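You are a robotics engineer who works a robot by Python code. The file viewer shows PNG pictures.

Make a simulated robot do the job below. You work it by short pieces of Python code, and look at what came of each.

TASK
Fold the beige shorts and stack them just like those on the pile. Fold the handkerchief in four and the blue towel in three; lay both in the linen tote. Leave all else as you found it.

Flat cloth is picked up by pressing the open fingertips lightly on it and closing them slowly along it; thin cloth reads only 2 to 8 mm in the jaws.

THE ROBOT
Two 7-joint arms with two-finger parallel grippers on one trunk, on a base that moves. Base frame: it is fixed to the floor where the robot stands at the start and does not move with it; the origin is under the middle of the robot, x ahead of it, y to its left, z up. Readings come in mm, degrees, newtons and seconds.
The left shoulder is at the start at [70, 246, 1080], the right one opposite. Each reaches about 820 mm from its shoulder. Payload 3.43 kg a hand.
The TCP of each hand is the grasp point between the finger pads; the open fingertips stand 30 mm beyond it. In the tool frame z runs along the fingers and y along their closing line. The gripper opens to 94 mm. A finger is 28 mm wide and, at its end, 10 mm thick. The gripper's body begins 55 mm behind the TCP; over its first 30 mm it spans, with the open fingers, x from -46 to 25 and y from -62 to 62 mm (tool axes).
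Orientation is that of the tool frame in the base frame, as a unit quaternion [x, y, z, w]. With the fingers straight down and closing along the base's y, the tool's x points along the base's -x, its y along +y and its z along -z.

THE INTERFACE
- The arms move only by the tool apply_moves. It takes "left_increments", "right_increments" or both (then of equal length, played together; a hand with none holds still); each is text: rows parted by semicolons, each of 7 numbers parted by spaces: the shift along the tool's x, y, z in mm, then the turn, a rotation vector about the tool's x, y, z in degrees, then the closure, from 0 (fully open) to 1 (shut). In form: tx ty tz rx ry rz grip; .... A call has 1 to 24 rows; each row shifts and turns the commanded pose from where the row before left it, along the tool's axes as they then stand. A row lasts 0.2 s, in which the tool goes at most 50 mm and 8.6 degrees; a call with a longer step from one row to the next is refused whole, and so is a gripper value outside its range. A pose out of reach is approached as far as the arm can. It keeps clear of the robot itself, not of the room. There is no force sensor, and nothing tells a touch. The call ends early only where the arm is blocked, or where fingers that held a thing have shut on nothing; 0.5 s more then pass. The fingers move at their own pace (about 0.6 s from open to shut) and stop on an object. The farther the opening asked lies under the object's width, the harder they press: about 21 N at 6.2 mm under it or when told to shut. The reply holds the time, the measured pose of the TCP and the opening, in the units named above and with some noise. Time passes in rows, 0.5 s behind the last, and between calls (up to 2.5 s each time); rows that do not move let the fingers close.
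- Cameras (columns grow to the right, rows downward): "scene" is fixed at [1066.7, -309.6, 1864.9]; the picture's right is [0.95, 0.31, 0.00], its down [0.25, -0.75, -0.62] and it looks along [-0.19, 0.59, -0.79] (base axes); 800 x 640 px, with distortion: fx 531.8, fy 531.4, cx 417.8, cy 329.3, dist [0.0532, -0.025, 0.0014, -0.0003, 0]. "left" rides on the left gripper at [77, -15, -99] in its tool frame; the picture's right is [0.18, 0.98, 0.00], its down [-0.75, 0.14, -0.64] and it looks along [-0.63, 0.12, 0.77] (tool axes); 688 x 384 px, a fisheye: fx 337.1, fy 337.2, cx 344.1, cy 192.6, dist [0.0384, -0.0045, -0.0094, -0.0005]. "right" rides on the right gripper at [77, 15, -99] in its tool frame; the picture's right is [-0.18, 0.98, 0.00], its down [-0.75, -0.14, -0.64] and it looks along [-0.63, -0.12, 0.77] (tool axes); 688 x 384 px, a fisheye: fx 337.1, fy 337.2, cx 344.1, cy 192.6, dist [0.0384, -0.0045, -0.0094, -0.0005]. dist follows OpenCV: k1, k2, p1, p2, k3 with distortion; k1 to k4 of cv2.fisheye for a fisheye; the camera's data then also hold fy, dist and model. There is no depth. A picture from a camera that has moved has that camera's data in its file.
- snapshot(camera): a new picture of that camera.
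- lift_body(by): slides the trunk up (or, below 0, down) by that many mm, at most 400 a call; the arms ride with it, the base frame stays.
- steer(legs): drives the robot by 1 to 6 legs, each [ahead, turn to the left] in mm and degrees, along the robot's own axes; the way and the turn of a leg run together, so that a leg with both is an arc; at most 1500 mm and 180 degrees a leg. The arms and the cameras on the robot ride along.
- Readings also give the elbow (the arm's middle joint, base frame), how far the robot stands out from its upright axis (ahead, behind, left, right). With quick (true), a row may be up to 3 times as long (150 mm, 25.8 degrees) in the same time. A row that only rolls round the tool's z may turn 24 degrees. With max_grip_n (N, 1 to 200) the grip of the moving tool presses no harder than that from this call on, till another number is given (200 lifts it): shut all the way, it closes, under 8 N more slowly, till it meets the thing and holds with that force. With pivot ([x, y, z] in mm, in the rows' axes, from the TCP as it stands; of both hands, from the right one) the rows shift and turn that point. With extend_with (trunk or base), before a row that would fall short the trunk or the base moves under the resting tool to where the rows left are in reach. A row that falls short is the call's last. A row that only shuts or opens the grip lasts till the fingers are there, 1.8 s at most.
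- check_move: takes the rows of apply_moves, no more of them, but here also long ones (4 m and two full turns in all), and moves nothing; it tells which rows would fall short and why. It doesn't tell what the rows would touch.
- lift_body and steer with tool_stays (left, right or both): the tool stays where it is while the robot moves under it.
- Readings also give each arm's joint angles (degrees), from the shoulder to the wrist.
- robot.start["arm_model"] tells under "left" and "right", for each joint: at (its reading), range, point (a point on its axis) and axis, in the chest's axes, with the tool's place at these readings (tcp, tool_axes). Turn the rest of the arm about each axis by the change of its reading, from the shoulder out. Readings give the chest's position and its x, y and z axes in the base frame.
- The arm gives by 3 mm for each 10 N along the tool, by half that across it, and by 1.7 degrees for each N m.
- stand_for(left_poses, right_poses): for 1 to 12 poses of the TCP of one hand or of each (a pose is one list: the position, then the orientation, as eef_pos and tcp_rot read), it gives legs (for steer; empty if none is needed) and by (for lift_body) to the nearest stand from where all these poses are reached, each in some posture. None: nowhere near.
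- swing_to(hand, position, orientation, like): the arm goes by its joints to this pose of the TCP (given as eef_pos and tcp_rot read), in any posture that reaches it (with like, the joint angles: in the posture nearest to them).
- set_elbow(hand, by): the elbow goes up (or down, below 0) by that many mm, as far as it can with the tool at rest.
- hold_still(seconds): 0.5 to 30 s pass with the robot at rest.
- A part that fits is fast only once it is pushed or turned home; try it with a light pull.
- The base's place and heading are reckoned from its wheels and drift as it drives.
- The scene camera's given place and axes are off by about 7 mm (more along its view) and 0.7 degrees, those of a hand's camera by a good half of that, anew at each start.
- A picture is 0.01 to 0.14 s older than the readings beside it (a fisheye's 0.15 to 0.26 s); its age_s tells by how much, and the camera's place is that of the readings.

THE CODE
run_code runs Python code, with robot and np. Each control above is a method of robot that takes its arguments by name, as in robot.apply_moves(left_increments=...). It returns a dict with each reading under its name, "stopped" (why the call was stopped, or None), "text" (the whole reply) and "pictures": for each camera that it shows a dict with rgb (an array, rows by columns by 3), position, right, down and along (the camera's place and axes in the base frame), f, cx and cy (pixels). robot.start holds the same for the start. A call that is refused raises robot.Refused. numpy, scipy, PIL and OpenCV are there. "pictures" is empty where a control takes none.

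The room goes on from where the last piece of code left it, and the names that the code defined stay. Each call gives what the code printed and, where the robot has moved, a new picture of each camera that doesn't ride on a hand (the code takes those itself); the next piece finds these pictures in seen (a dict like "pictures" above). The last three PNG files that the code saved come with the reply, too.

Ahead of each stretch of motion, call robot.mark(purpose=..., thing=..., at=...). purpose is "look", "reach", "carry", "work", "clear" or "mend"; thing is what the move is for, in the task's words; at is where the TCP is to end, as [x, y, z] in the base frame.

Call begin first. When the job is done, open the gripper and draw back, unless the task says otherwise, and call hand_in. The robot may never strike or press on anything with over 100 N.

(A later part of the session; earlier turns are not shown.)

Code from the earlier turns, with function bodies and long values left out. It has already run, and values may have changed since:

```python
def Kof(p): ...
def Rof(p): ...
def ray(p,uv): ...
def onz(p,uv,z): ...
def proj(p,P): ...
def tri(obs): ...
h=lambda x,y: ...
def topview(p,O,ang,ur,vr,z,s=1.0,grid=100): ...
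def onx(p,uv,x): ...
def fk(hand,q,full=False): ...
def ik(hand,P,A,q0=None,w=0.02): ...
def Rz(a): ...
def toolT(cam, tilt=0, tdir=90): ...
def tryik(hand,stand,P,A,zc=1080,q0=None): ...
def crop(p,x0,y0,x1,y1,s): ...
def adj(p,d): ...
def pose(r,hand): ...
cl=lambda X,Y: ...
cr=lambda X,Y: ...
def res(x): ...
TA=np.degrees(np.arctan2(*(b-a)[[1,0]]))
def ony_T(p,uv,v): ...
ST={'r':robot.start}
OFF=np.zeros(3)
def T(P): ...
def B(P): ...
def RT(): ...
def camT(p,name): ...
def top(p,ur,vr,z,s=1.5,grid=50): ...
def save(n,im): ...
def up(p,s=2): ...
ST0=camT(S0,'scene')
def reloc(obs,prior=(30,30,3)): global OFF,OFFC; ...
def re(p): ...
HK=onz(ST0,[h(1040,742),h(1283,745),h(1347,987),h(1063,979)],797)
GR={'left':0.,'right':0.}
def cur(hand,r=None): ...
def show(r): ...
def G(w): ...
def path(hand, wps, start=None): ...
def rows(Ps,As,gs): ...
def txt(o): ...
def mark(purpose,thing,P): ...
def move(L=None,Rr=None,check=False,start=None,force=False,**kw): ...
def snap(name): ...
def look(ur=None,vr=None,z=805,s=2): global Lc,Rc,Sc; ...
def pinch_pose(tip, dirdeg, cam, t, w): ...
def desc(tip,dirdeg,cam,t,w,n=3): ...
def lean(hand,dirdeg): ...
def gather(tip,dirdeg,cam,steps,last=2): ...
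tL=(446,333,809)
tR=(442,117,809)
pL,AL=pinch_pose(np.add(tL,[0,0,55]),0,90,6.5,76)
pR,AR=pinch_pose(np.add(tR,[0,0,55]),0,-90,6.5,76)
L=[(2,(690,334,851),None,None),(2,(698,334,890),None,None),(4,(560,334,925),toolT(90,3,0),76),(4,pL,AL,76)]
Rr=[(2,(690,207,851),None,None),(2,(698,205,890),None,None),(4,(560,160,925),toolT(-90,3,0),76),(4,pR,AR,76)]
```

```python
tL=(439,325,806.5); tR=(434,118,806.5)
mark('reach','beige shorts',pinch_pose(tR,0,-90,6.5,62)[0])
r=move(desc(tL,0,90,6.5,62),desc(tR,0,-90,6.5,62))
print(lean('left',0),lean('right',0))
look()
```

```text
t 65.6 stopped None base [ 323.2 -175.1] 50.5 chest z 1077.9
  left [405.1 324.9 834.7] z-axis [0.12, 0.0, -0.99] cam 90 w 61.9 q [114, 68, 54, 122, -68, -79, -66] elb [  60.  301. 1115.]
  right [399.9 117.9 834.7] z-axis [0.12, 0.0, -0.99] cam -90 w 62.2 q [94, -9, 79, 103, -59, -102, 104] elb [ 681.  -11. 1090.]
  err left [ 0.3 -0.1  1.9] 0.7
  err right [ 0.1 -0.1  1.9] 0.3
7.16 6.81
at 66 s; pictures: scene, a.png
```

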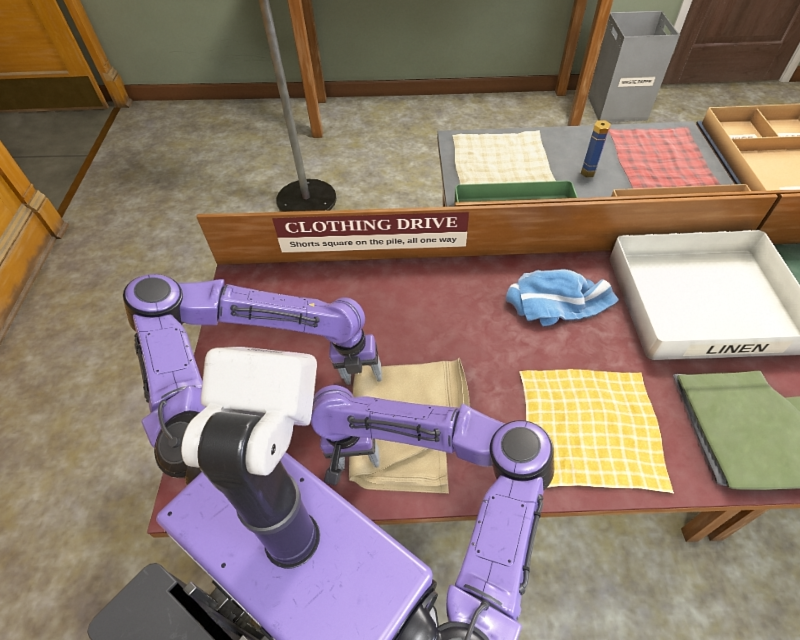

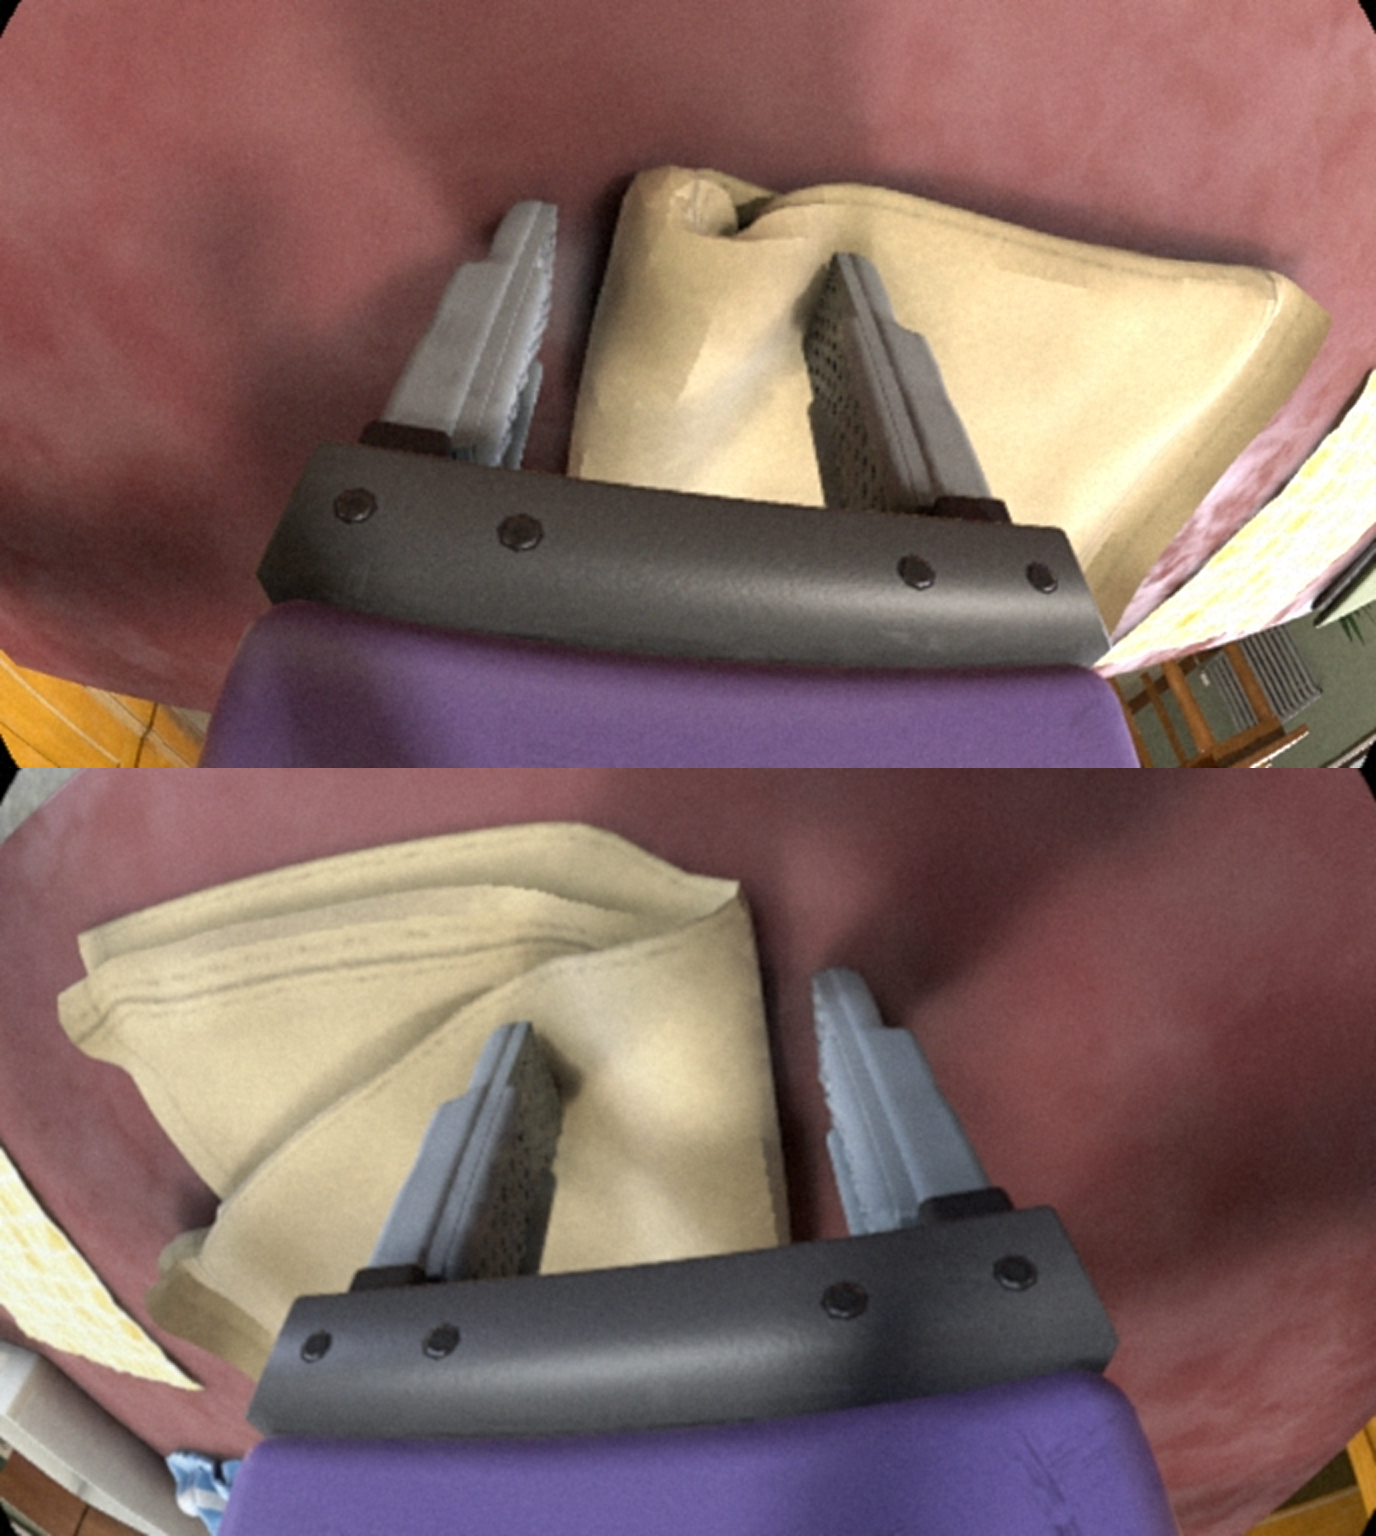

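```python
st=[(4,8,40),(4,10,20)]
mark('work','beige shorts',pinch_pose(tR,0,-90,10,20)[0])
r=move(gather(tL,0,90,st),gather(tR,0,-90,st),start='cmd')
look((100,800),(-30,480))
```

```text
t 68.2 stopped stopped in row 8 (left hand): the held thing left the tool; the commanded pose is now the measured one base [ 323.2 -175.1] 50.5 chest z 1077.7
  left [423.9 324.1 836.6] z-axis [0.17, -0.01, -0.98] cam 90 w 20.4 q [113, 66, 56, 121, -68, -75, -68] elb [  69.  305. 1116.]
  right [416.9 117.6 837.5] z-axis [0.17, 0.0, -0.98] cam -90 w 19.0 q [96, -8, 78, 104, -58, -103, 104] elb [ 684.  -14. 1103.]
  err left [-0.1 -0.9  2.3] 0.5
  err right [-2.  -0.4  3.2] 0.3
at 68 s; pictures: scene, a.png, b.png
```

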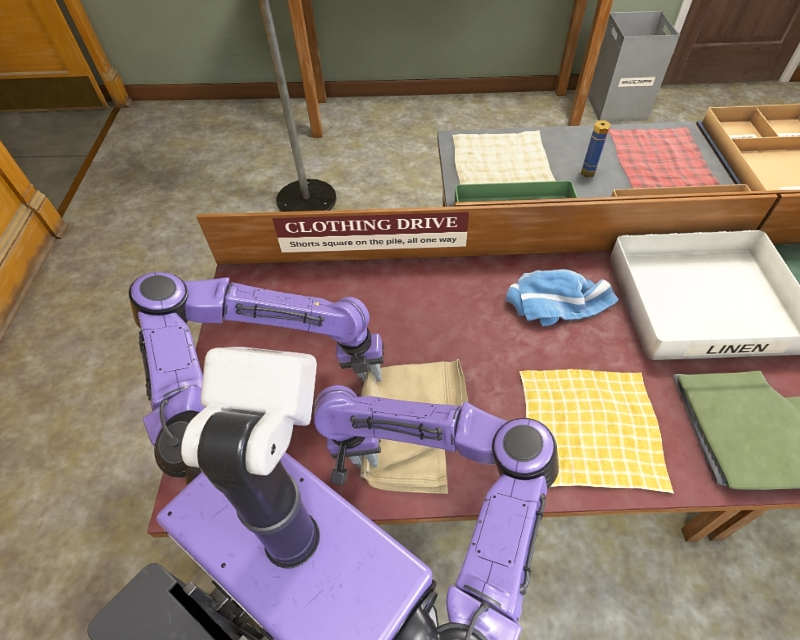

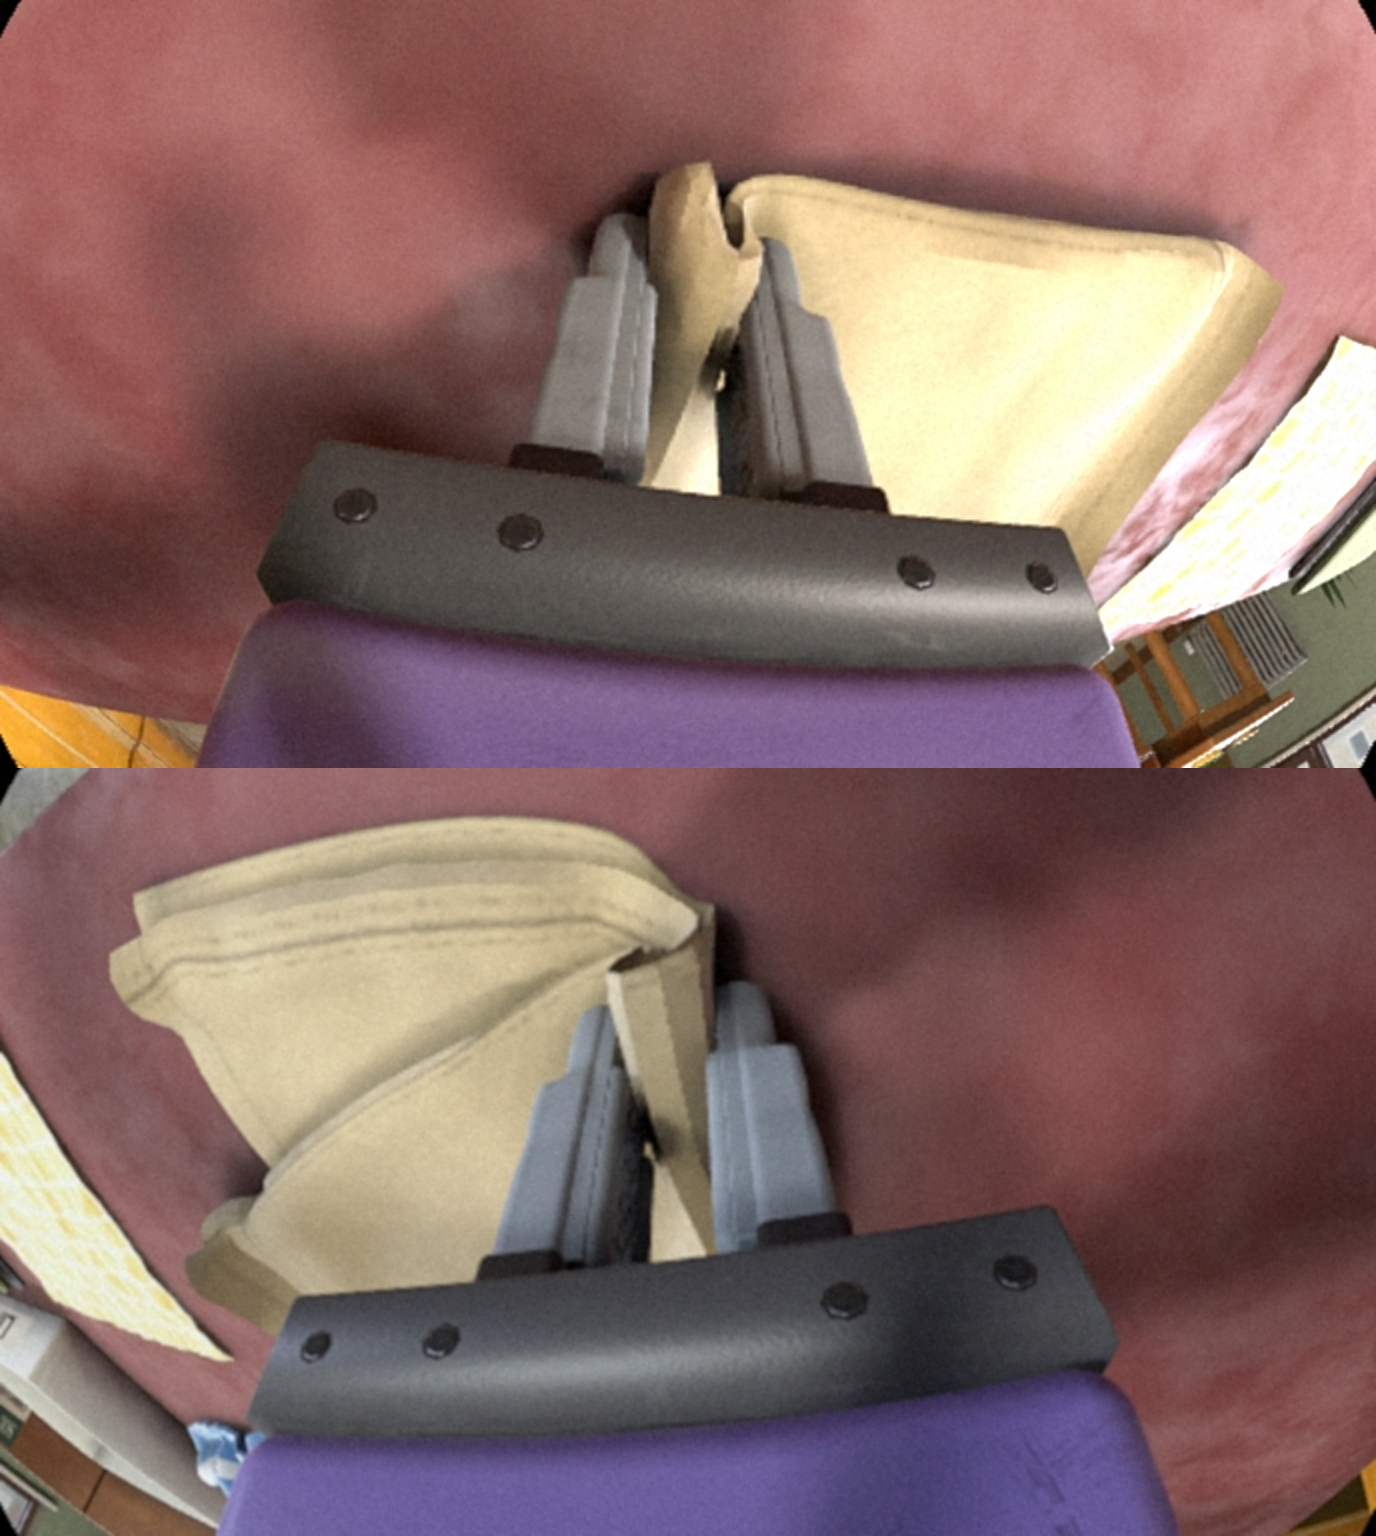

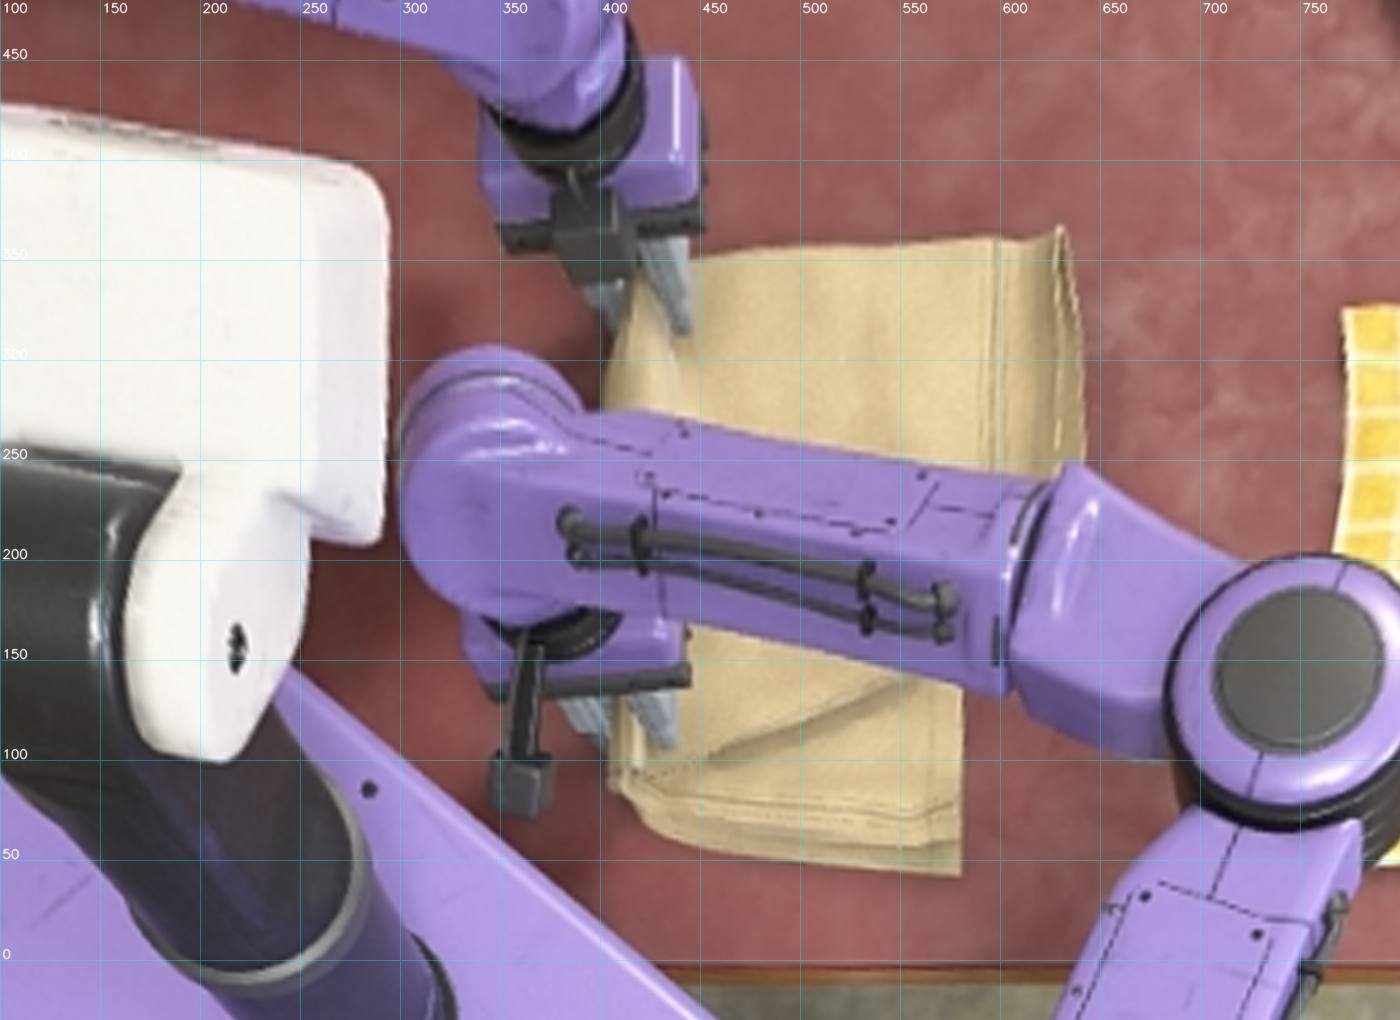

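```python
def rel(ahead,left,z,stand=None):
    if stand is None:
        x,y,hd=ST['r']['robot x, y, heading']; c=T([x,y,0.]); stand=(c[0],c[1],hd-TA+OFF[2])
    return Rz(stand[2])@[ahead,left,z]+[stand[0],stand[1],0]
def heading(): return ST['r']['robot x, y, heading'][2]-TA+OFF[2]
GR['left']=GR['right']=G(20)
def bar(c,ang,half,t=8):
    # both hands on a bar: ang = direction the bundle trails in
    n=Rz(ang)@[0,half,0]; c=np.array(c,float)
    return (c+n,toolT(ang+90,t,ang)),(c-n,toolT(ang-90,t,ang))
hd=heading(); c=rel(430,0,1135); print(c)
W=[(2,bar((424,221,862),0,103.5,9)),(4,bar((490,221,1000),0,103.5,4)),(2,bar((540,215,1085),3,103.5,0)),(7,bar(c,hd,103.5,0))]
L=[(3,None,None,0)]+[(n,*w[0],None) for n,w in W]; Rr=[(3,None,None,0)]+[(n,*w[1],None) for n,w in W]
move(L,Rr,check=True)
for st in [(1005,-290,75)]:
  for v,z,t in((275,1100,0),(50,875,20)):
    print(tryik('left',st,(1154,v,z),toolT(180,t,90)),tryik('right',st,(1361,v,z),toolT(0,t,90)))
```

```text
[ 596.7  156.7 1135. ]
left 18 rows max 55.7 6.8
right 18 rows max 55.8 6.8
every row is in reach
(array([ 119.,   -3.,   73.,   40.,  -13., -125.,   11.]), np.float64(0.1), array([ 895.,   76., 1212.])) (array([ 118.,   15.,   68.,   39.,  -16., -128.,  -37.]), np.float64(0.0), array([1375.,  -50., 1205.]))
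(array([117.,   2.,  68., 113., -65., -86.,  58.]), np.float64(0.0), array([ 871.,   92., 1200.])) (array([147.,  71.,  24., 136., -82., -67., -25.]), np.float64(0.0), array([1542., -279., 1156.]))
at 68 s; pictures: scene
```

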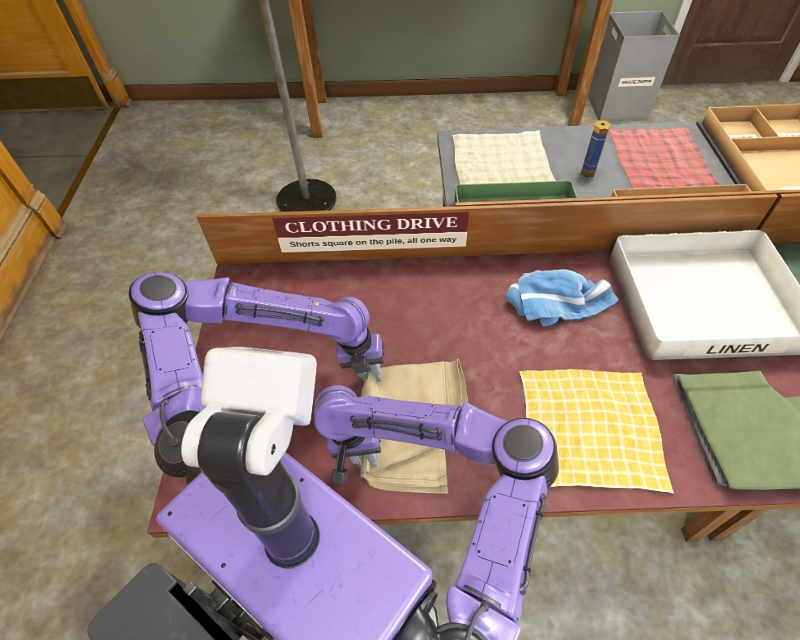

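```python
c=rel(430,0,1135)
mark('carry','beige shorts',bar(c,hd,103.5,0)[1][0])
W=[(2,bar((424,221,862),0,103.5,9)),(5,bar((500,221,1000),0,103.5,4)),(2,bar((545,219,1035),0,103.5,0))]
L=[(3,None,None,0)]+[(n,*w[0],None) for n,w in W]; Rr=[(3,None,None,0)]+[(n,*w[1],None) for n,w in W]
r=move(L,Rr)
if not r['stopped']:
    r=robot.lift_body(by=100); show(r)
look()
```

```text
t 71.7 stopped None base [ 323.2 -175.1] 50.5 chest z 1078.1
  left [ 544.2  323.2 1033.8] z-axis [0.0, -0.0, -1.0] cam 90 w 10.3 q [128, 33, 64, 90, -26, -106, -58] elb [ 211.  288. 1226.]
  right [ 545.5  116.5 1033.4] z-axis [0.0, 0.0, -1.0] cam -90 w 10.6 q [110, 20, 96, 108, -28, -118, 90] elb [ 784. -118. 1178.]
  err left [-0.8  0.7 -1.2] 0.1
  err right [ 0.5  1.  -1.6] 0.4
t 73.6 stopped None base [ 323.2 -175.1] 50.5 chest z 1177.5
  left [ 544.8  322.9 1132.9] z-axis [-0.0, -0.0, -1.0] cam 90 w 10.3 q [127, 33, 64, 90, -26, -106, -58] elb [ 211.  289. 1323.]
  right [ 546.2  116.6 1132.7] z-axis [0.0, 0.0, -1.0] cam -90 w 10.6 q [110, 20, 96, 108, -28, -118, 90] elb [ 783. -118. 1277.]
at 74 s; pictures: scene, a.png
```

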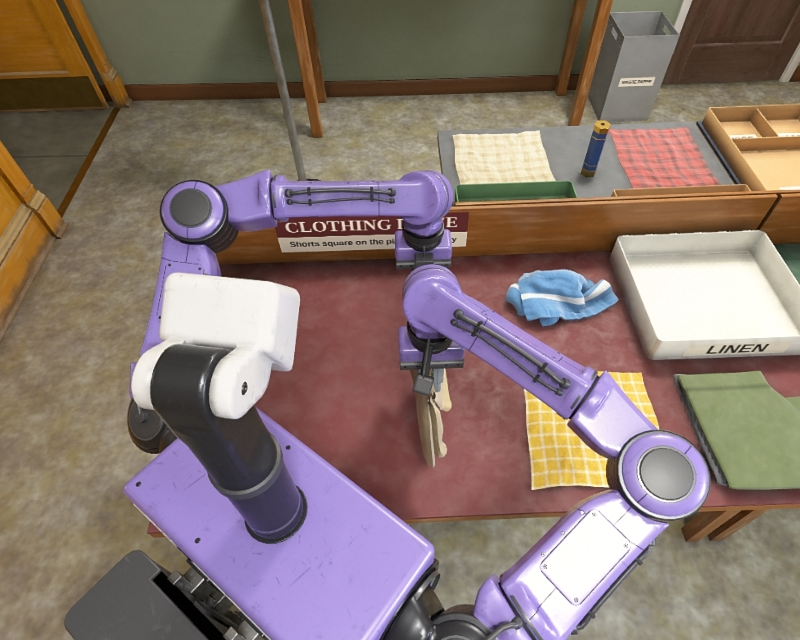

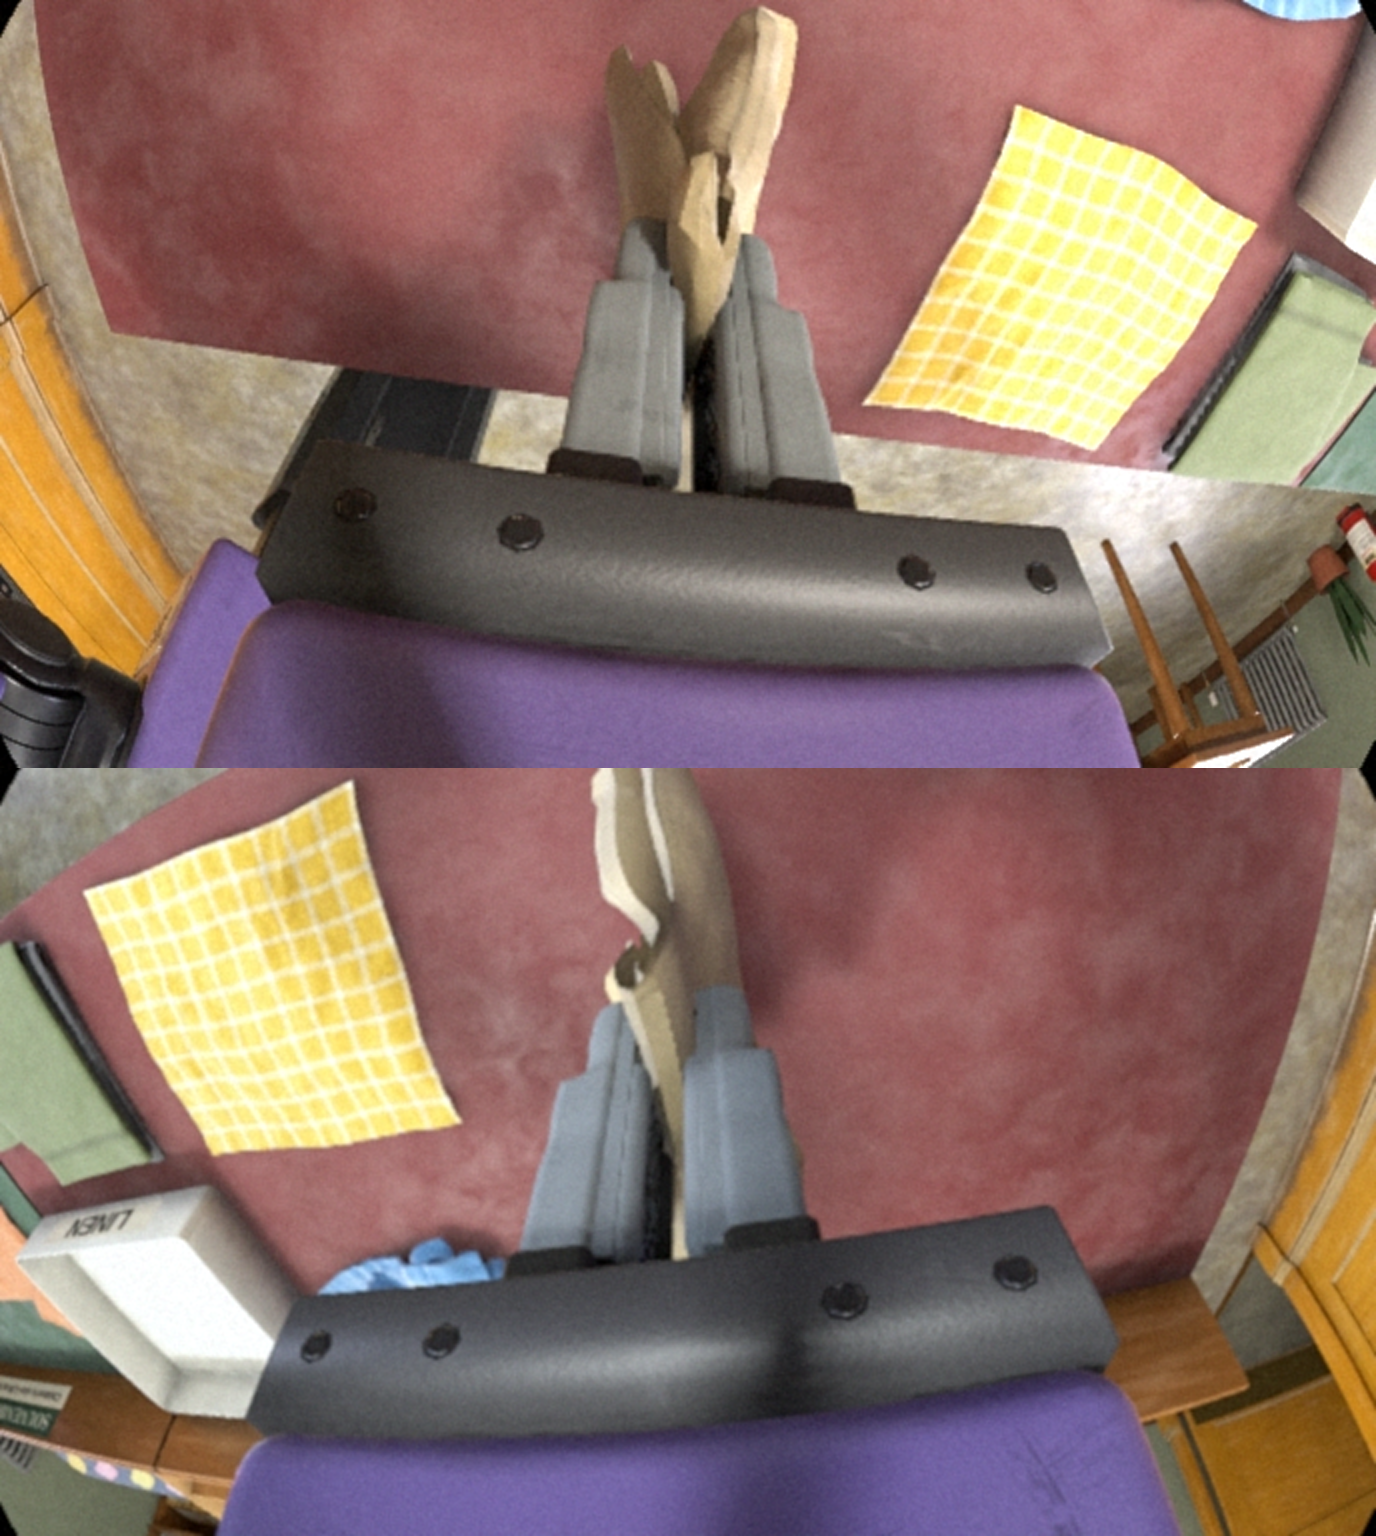

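```python
print('stool',onz(Lc,[h(1107,542),h(1175,543)],0), 'pot',onz(Lc,[h(1325,555)],0))
reloc([(Lc,h(1017,105),HK[0]),(Lc,h(1257,226),HK[1]),(Lc,h(1094,450),HK[2]),(Lc,h(863,404),HK[3]),(Lc,h(112,331),(0,0,795)),(Rc,h(461,355),HK[0]),(Rc,h(214,387),HK[1]),(Rc,h(84,123),HK[2]),(Rc,h(353,12),HK[3])])
Lc,Rc=re(Lc),re(Rc)
print('waist corner',tri([(ST0,(480+1121/4-.5,220+604/4-.5)),(Rc,h(62,416))]))
print('waist left',tri([(ST0,(480+797/4-.5,220+622/4-.5)),(Rc,h(150,391)),(Lc,h(1296,272))]))
print('tote',tri([(ST0,(480+715/4-.5,220+480/4-.5)),(Rc,h(172,470))]))
save('b',np.hstack([top(p,(1050,1520),(-30,400),825,1.3) for p in (ST0,Lc,Rc)]))
save('c',topview(Lc,(0,0),0,(-500,2500),(-2000,300),0,.4,500))
```

```text
stool [[ 2307.6 -1079.3     0. ]
 [ 2678.3 -1071.4     0. ]] pot [[ 4015.9 -1152.4     0. ]]
OFF [7.72, -17.46, -2.74] res [ 0.7 -1.   0.6 -2.2  0.7 -0.2 -0.  -0.9  0.2  0.9 -0.4 -0.1 -1.2 -1.  -0.2 -2.8  1.6 -0.7  0.  -0.   0.1]
waist corner (array([1318.7,  299. ,  815. ]), [1.7, 1.7])
waist left (array([1128. ,  292. ,  815.6]), [2.5, 2.7, 2.7])
tote (array([1073.8,  340.7,  888.8]), [1.0, 1.0])
at 74 s; pictures: b.png, c.png
```

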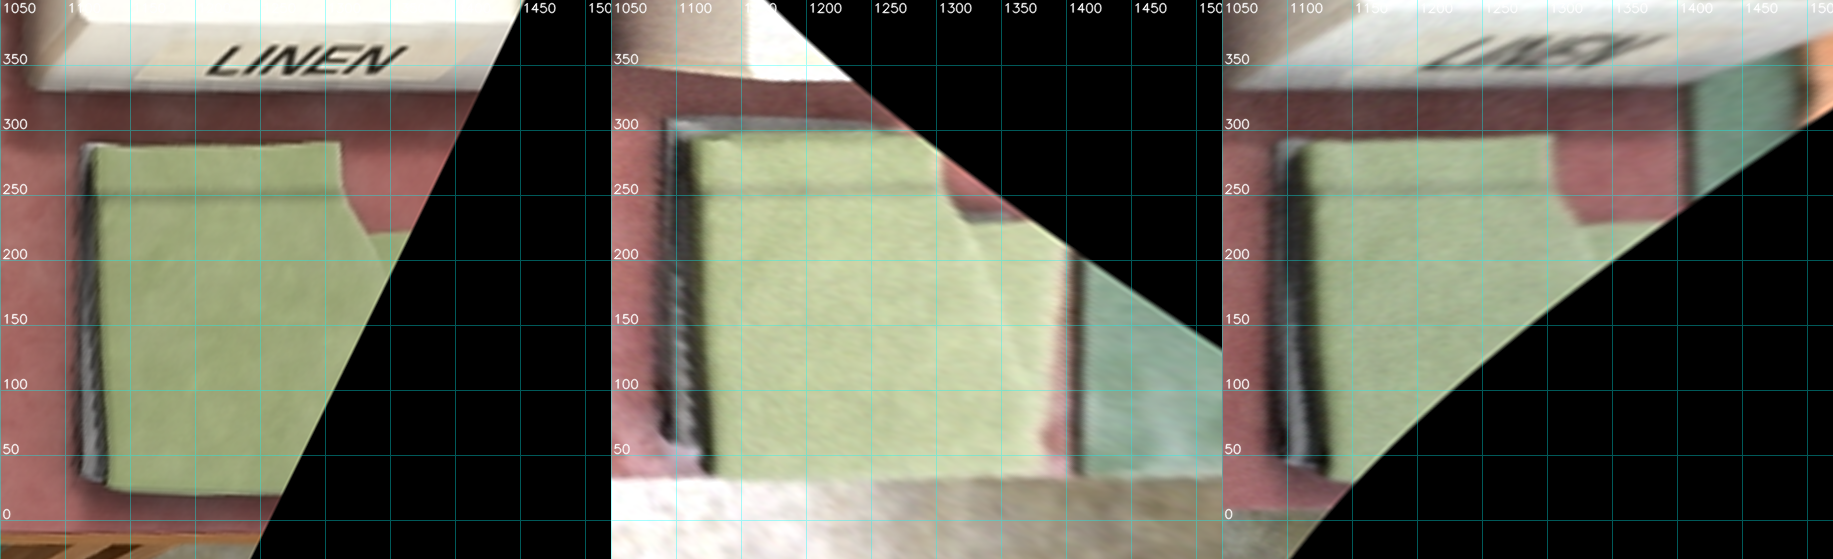

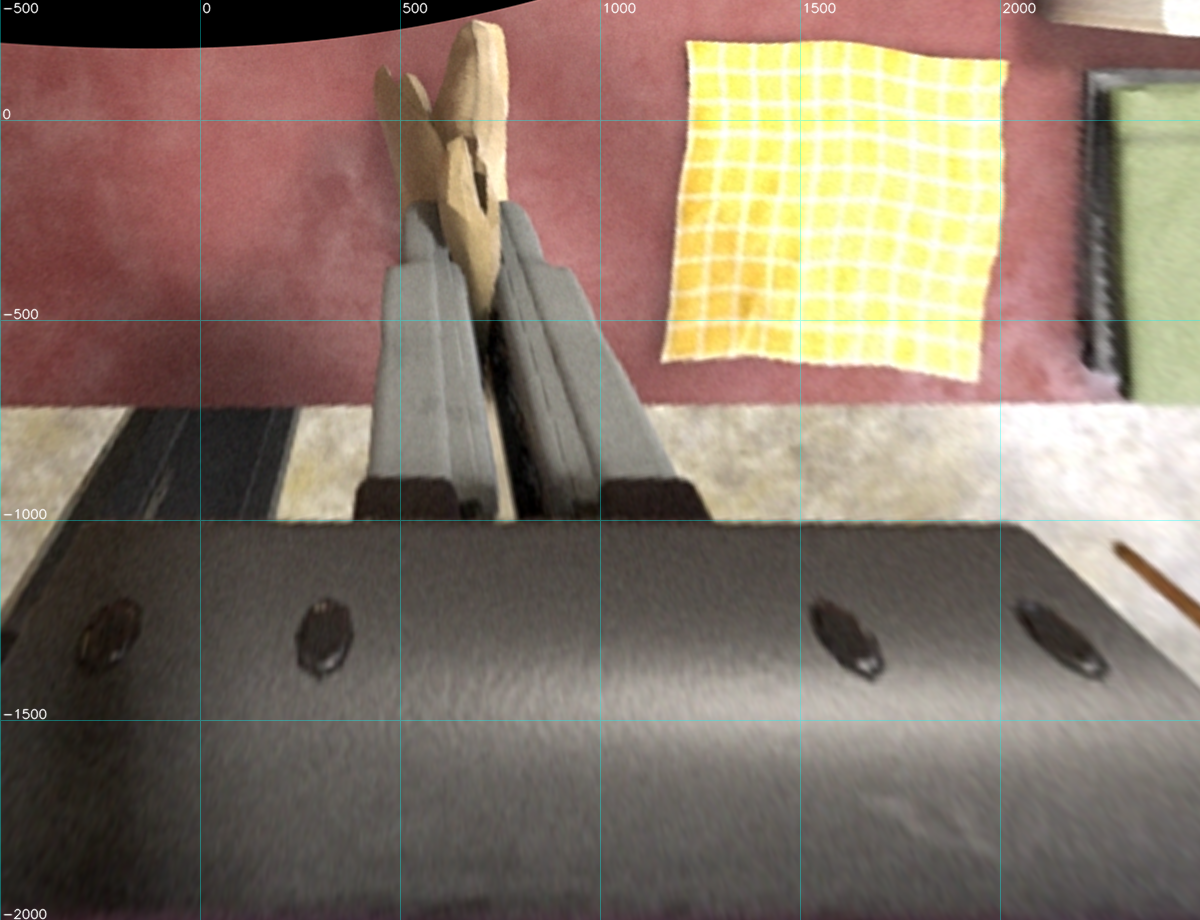

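```python
def sim(st,legs):
    x,y,a=st; out=[]
    for d,t in legs:
        for k in range(50):
            a+=t/100; x+=d/50*np.cos(np.radians(a)); y+=d/50*np.sin(np.radians(a)); a+=t/100
            out.append((x,y,a))
    o=np.array(out); col=[(Rz(a)@[cx,cy,0])[1]+y for x,y,a in o for cx in(-270,-70) for cy in(-150,150)]
    leg=min(np.hypot(o[:,0]-lx,o[:,1]-149).min() for lx in(56,1420))
    print('end',o[-1],'column max v',round(max(col)),'nearest leg',round(leg)); return o[-1]
def stand():
    x,y,hd=ST['r']['robot x, y, heading']; c=T([x,y,0.]); return (c[0],c[1],hd-TA+OFF[2])
legs=[[-250,-57],[800,0],[160,82]]
sim(stand(),legs)
mark('carry','beige shorts',(1361,270,1110))
r=robot.steer(legs=legs); show(r)
look()
```

```text
end [1017.2 -271.    75.7] column max v -88 nearest leg 418
t 84.7 stopped None base [1010.9 -274.8] 73.1 chest z 1177.5
  left [1024.3  268.5 1134. ] z-axis [-0.0, -0.0, -1.0] cam 113 w 10.1 q [128, 33, 64, 90, -26, -106, -58] elb [ 730.  107. 1324.]
  right [1105.3   78.8 1133.5] z-axis [0.0, 0.0, -1.0] cam -67 w 8.9 q [110, 20, 96, 108, -28, -118, 90] elb [1414.  -47. 1278.]
at 85 s; pictures: scene, a.png
```

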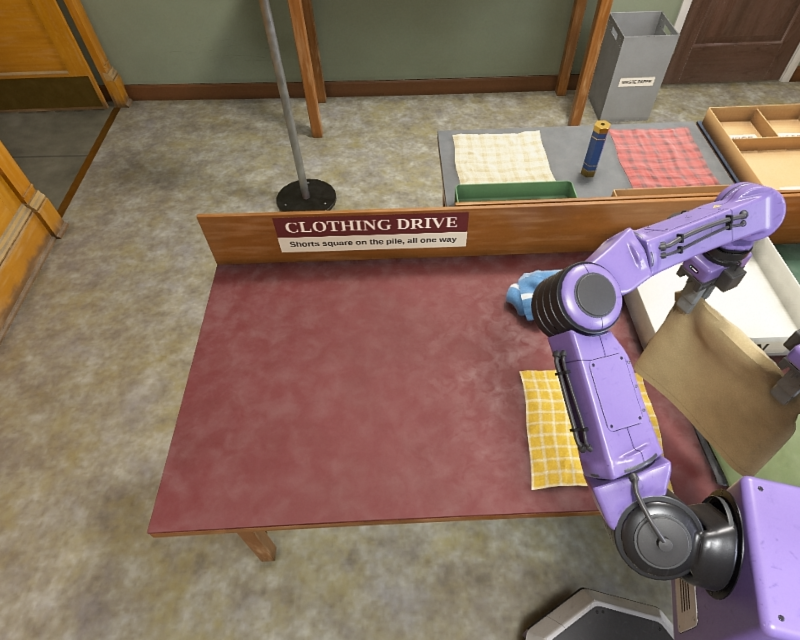

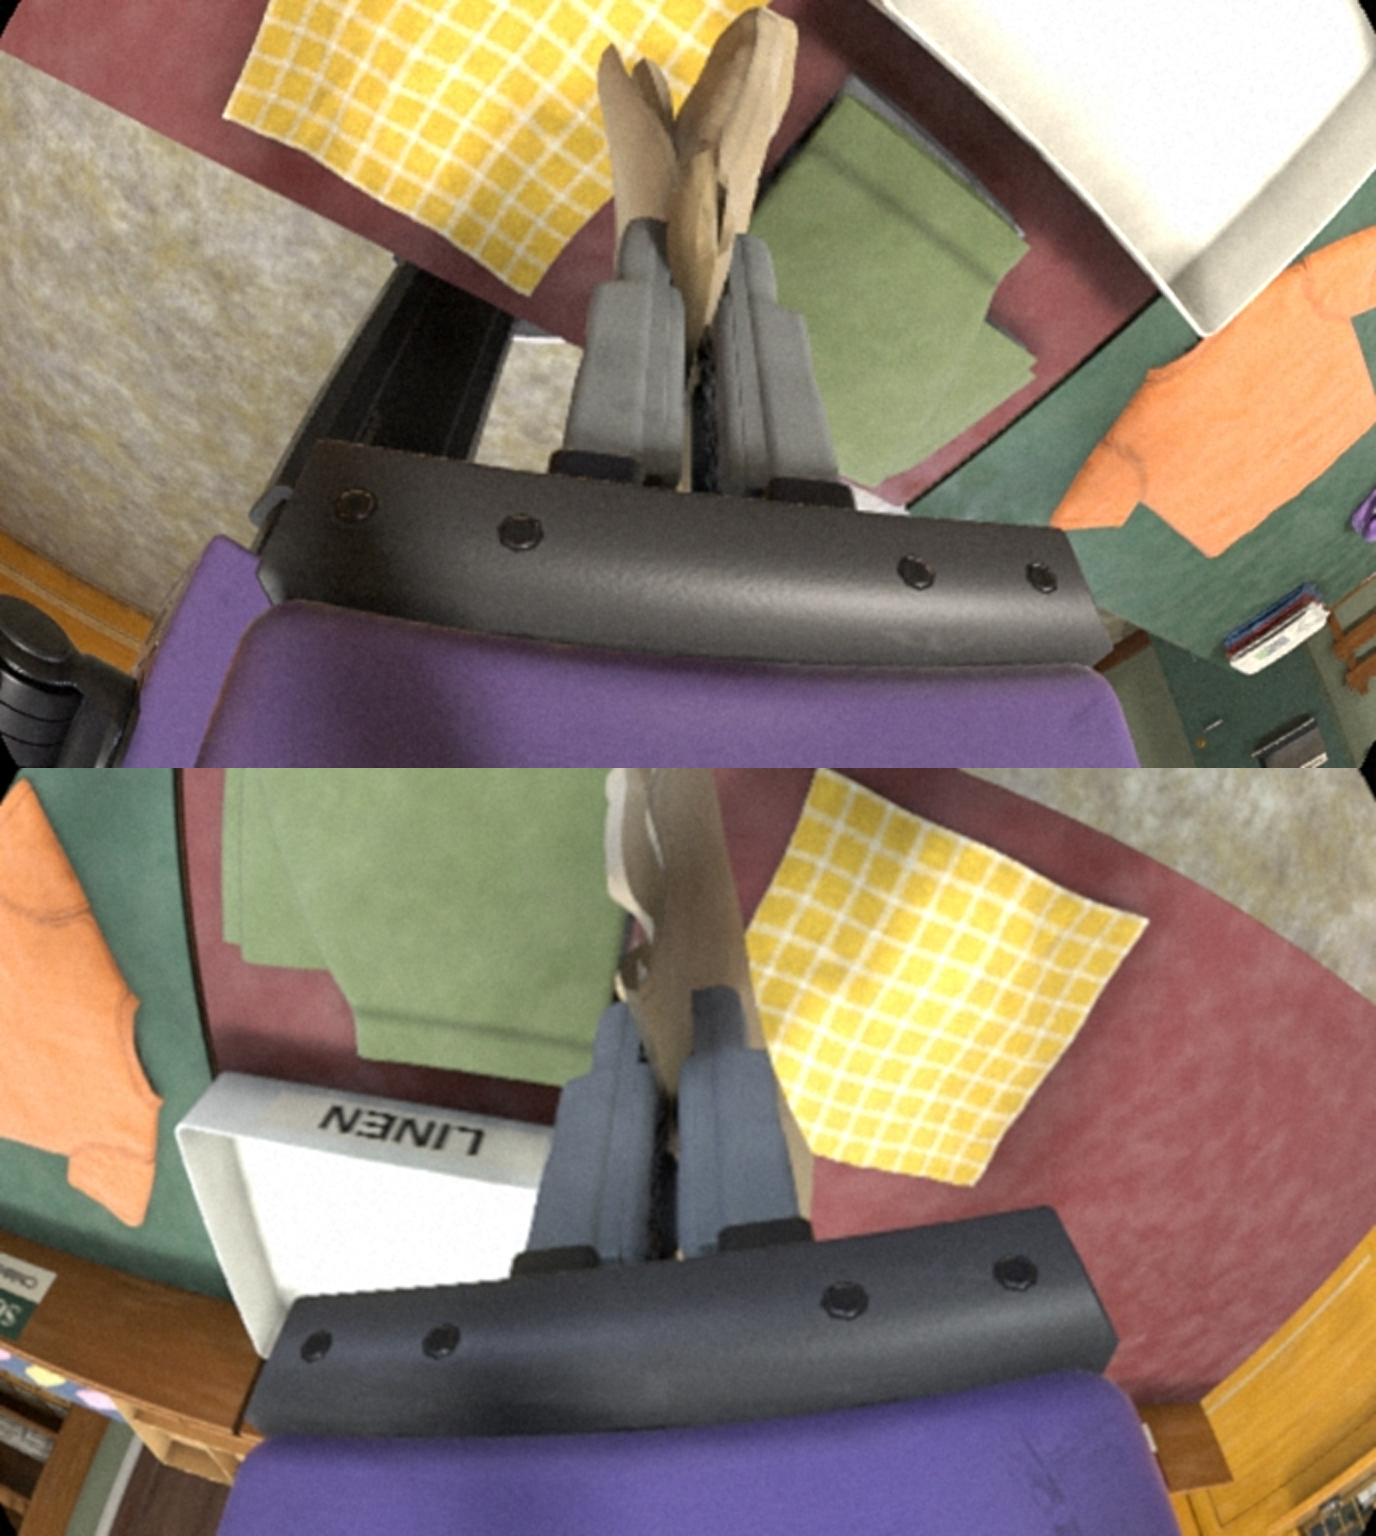

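```python
reloc([(Lc,h(223,118),HK[3]),(Lc,h(529,296),HK[2]),(Lc,h(1028,246),(1318.7,299,815)),(Rc,h(1149,151),HK[3]),(Rc,h(975,418),HK[0]),(Rc,h(360,289),(1318.7,299,815))])
Lc,Rc=re(Lc),re(Rc); show(ST['r'])
print('waist R corner',tri([(Lc,h(1028,246)),(Rc,h(360,289))]))
print('hem corner',tri([(Lc,h(1037,358)),(Rc,h(242,192))]), tri([(Lc,h(1035,378)),(Rc,h(224,173))]))
print('tote near right top',tri([(Lc,h(1204,335)),(Rc,h(178,360))]))
save('b',np.hstack([top(p,(1050,1520),(-30,400),817,1.3) for p in (ST0,Lc,Rc)]))
save('c',crop(Sc,620,250,800,490,5))
```

```text
OFF [12.47, -53.94, -2.2] res [-0.5  0.6 -1.   1.   3.3 -2.5  0.7  0.7 -1.1 -0.2 -0.5 -0.6  0.3 -0.1  0.2]
t 84.7 stopped None base [1019.5 -278.3] 73.6 chest z 1177.5
  left [1027.9  265.1 1134. ] z-axis [-0.0, -0.0, -1.0] cam 114 w 10.1 q [128, 33, 64, 90, -26, -106, -58] elb [ 735.  101. 1324.]
  right [1110.6   76.2 1133.5] z-axis [0.0, 0.0, -1.0] cam -67 w 8.9 q [110, 20, 96, 108, -28, -118, 90] elb [1421.  -46. 1278.]
waist R corner (array([1313.3,  293.6,  822.5]), [1.3, 1.3])
hem corner (array([1414. ,  227.9,  815.4]), [1.4, 1.4]) (array([1428.4,  213. ,  817.3]), [0.8, 0.8])
tote near right top (array([1462. ,  350. ,  879.2]), [1.3, 1.3])
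at 85 s; pictures: b.png, c.png
```

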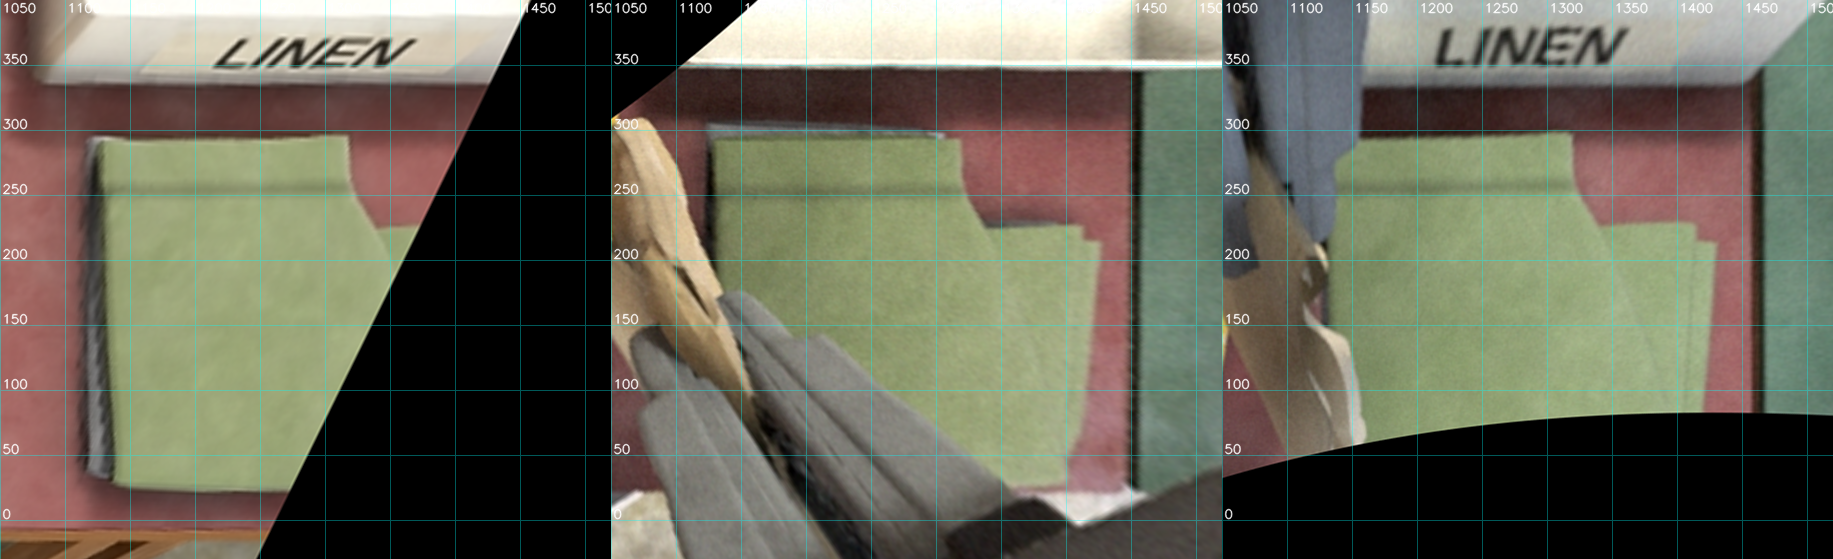

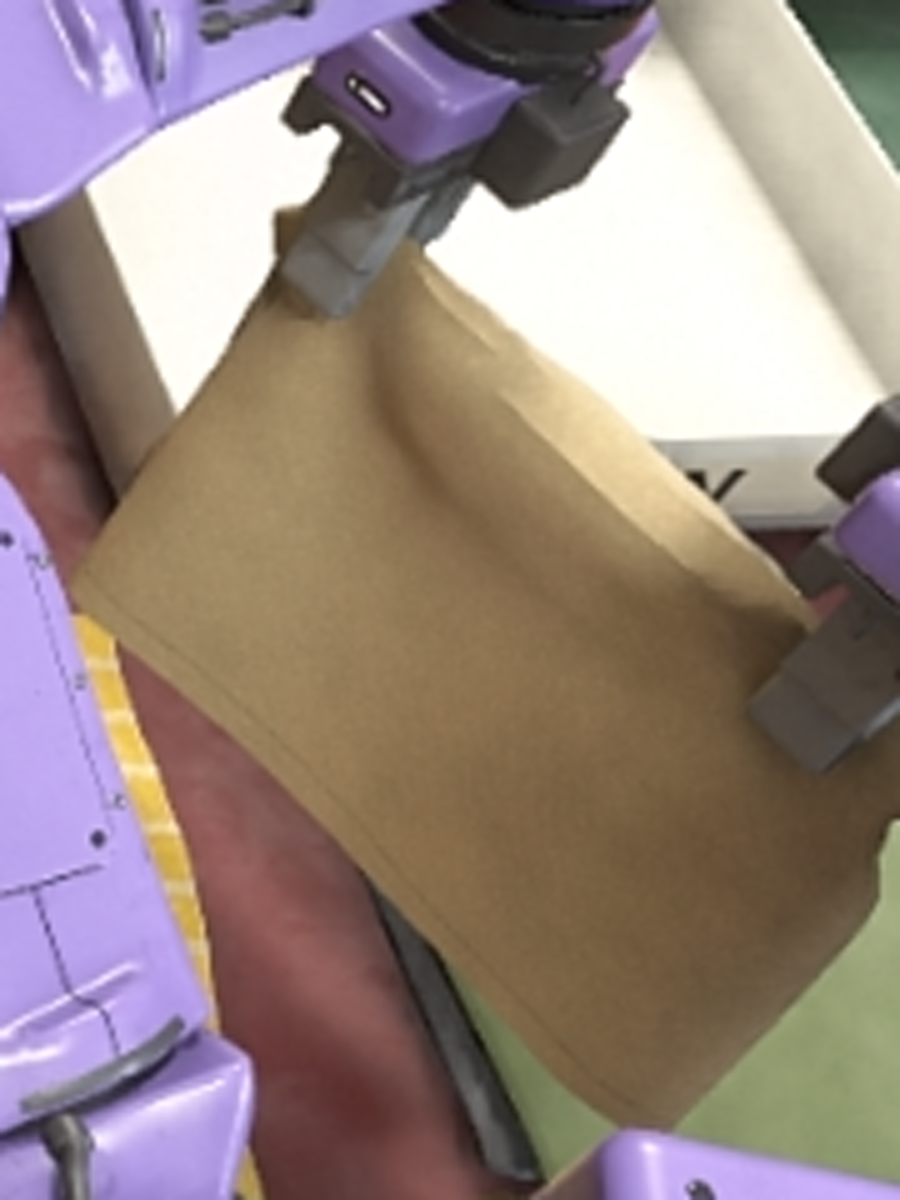

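```python
def barw(W): return [(n,*w[0],None) for n,w in W],[(n,*w[1],None) for n,w in W]
A_=91.5; uc=lambda v:1260-(v-70)*0.026
W=[(5,bar((1170,205,1125),57,103.5,0)),(5,bar((uc(285),285,1095),A_,103.5,0))]
mark('carry','beige shorts',(1363,62,866))
r=move(*barw(W))
look()
save('b',np.hstack([top(p,(1050,1520),(-30,400),819,1.3) for p in (Sc,Lc,Rc)]))
```

```text
t 87.8 stopped None base [1019.5 -278.3] 73.6 chest z 1177.6
  left [1151.5  281.6 1095.2] z-axis [-0.0, 0.0, -1.0] cam -178 w 9.8 q [126, 4, 50, 66, -13, -93, -2] elb [ 877.   94. 1333.]
  right [1358.2  286.8 1095.1] z-axis [-0.0, -0.0, -1.0] cam 1 w 8.6 q [90, 19, 113, 55, -51, -139, -22] elb [1423.  -28. 1188.]
  err left [ 0.5 -0.7  0.2] 0.1
  err right [ 0.4 -0.9  0.1] 0.1
at 88 s; pictures: scene, a.png, b.png
```

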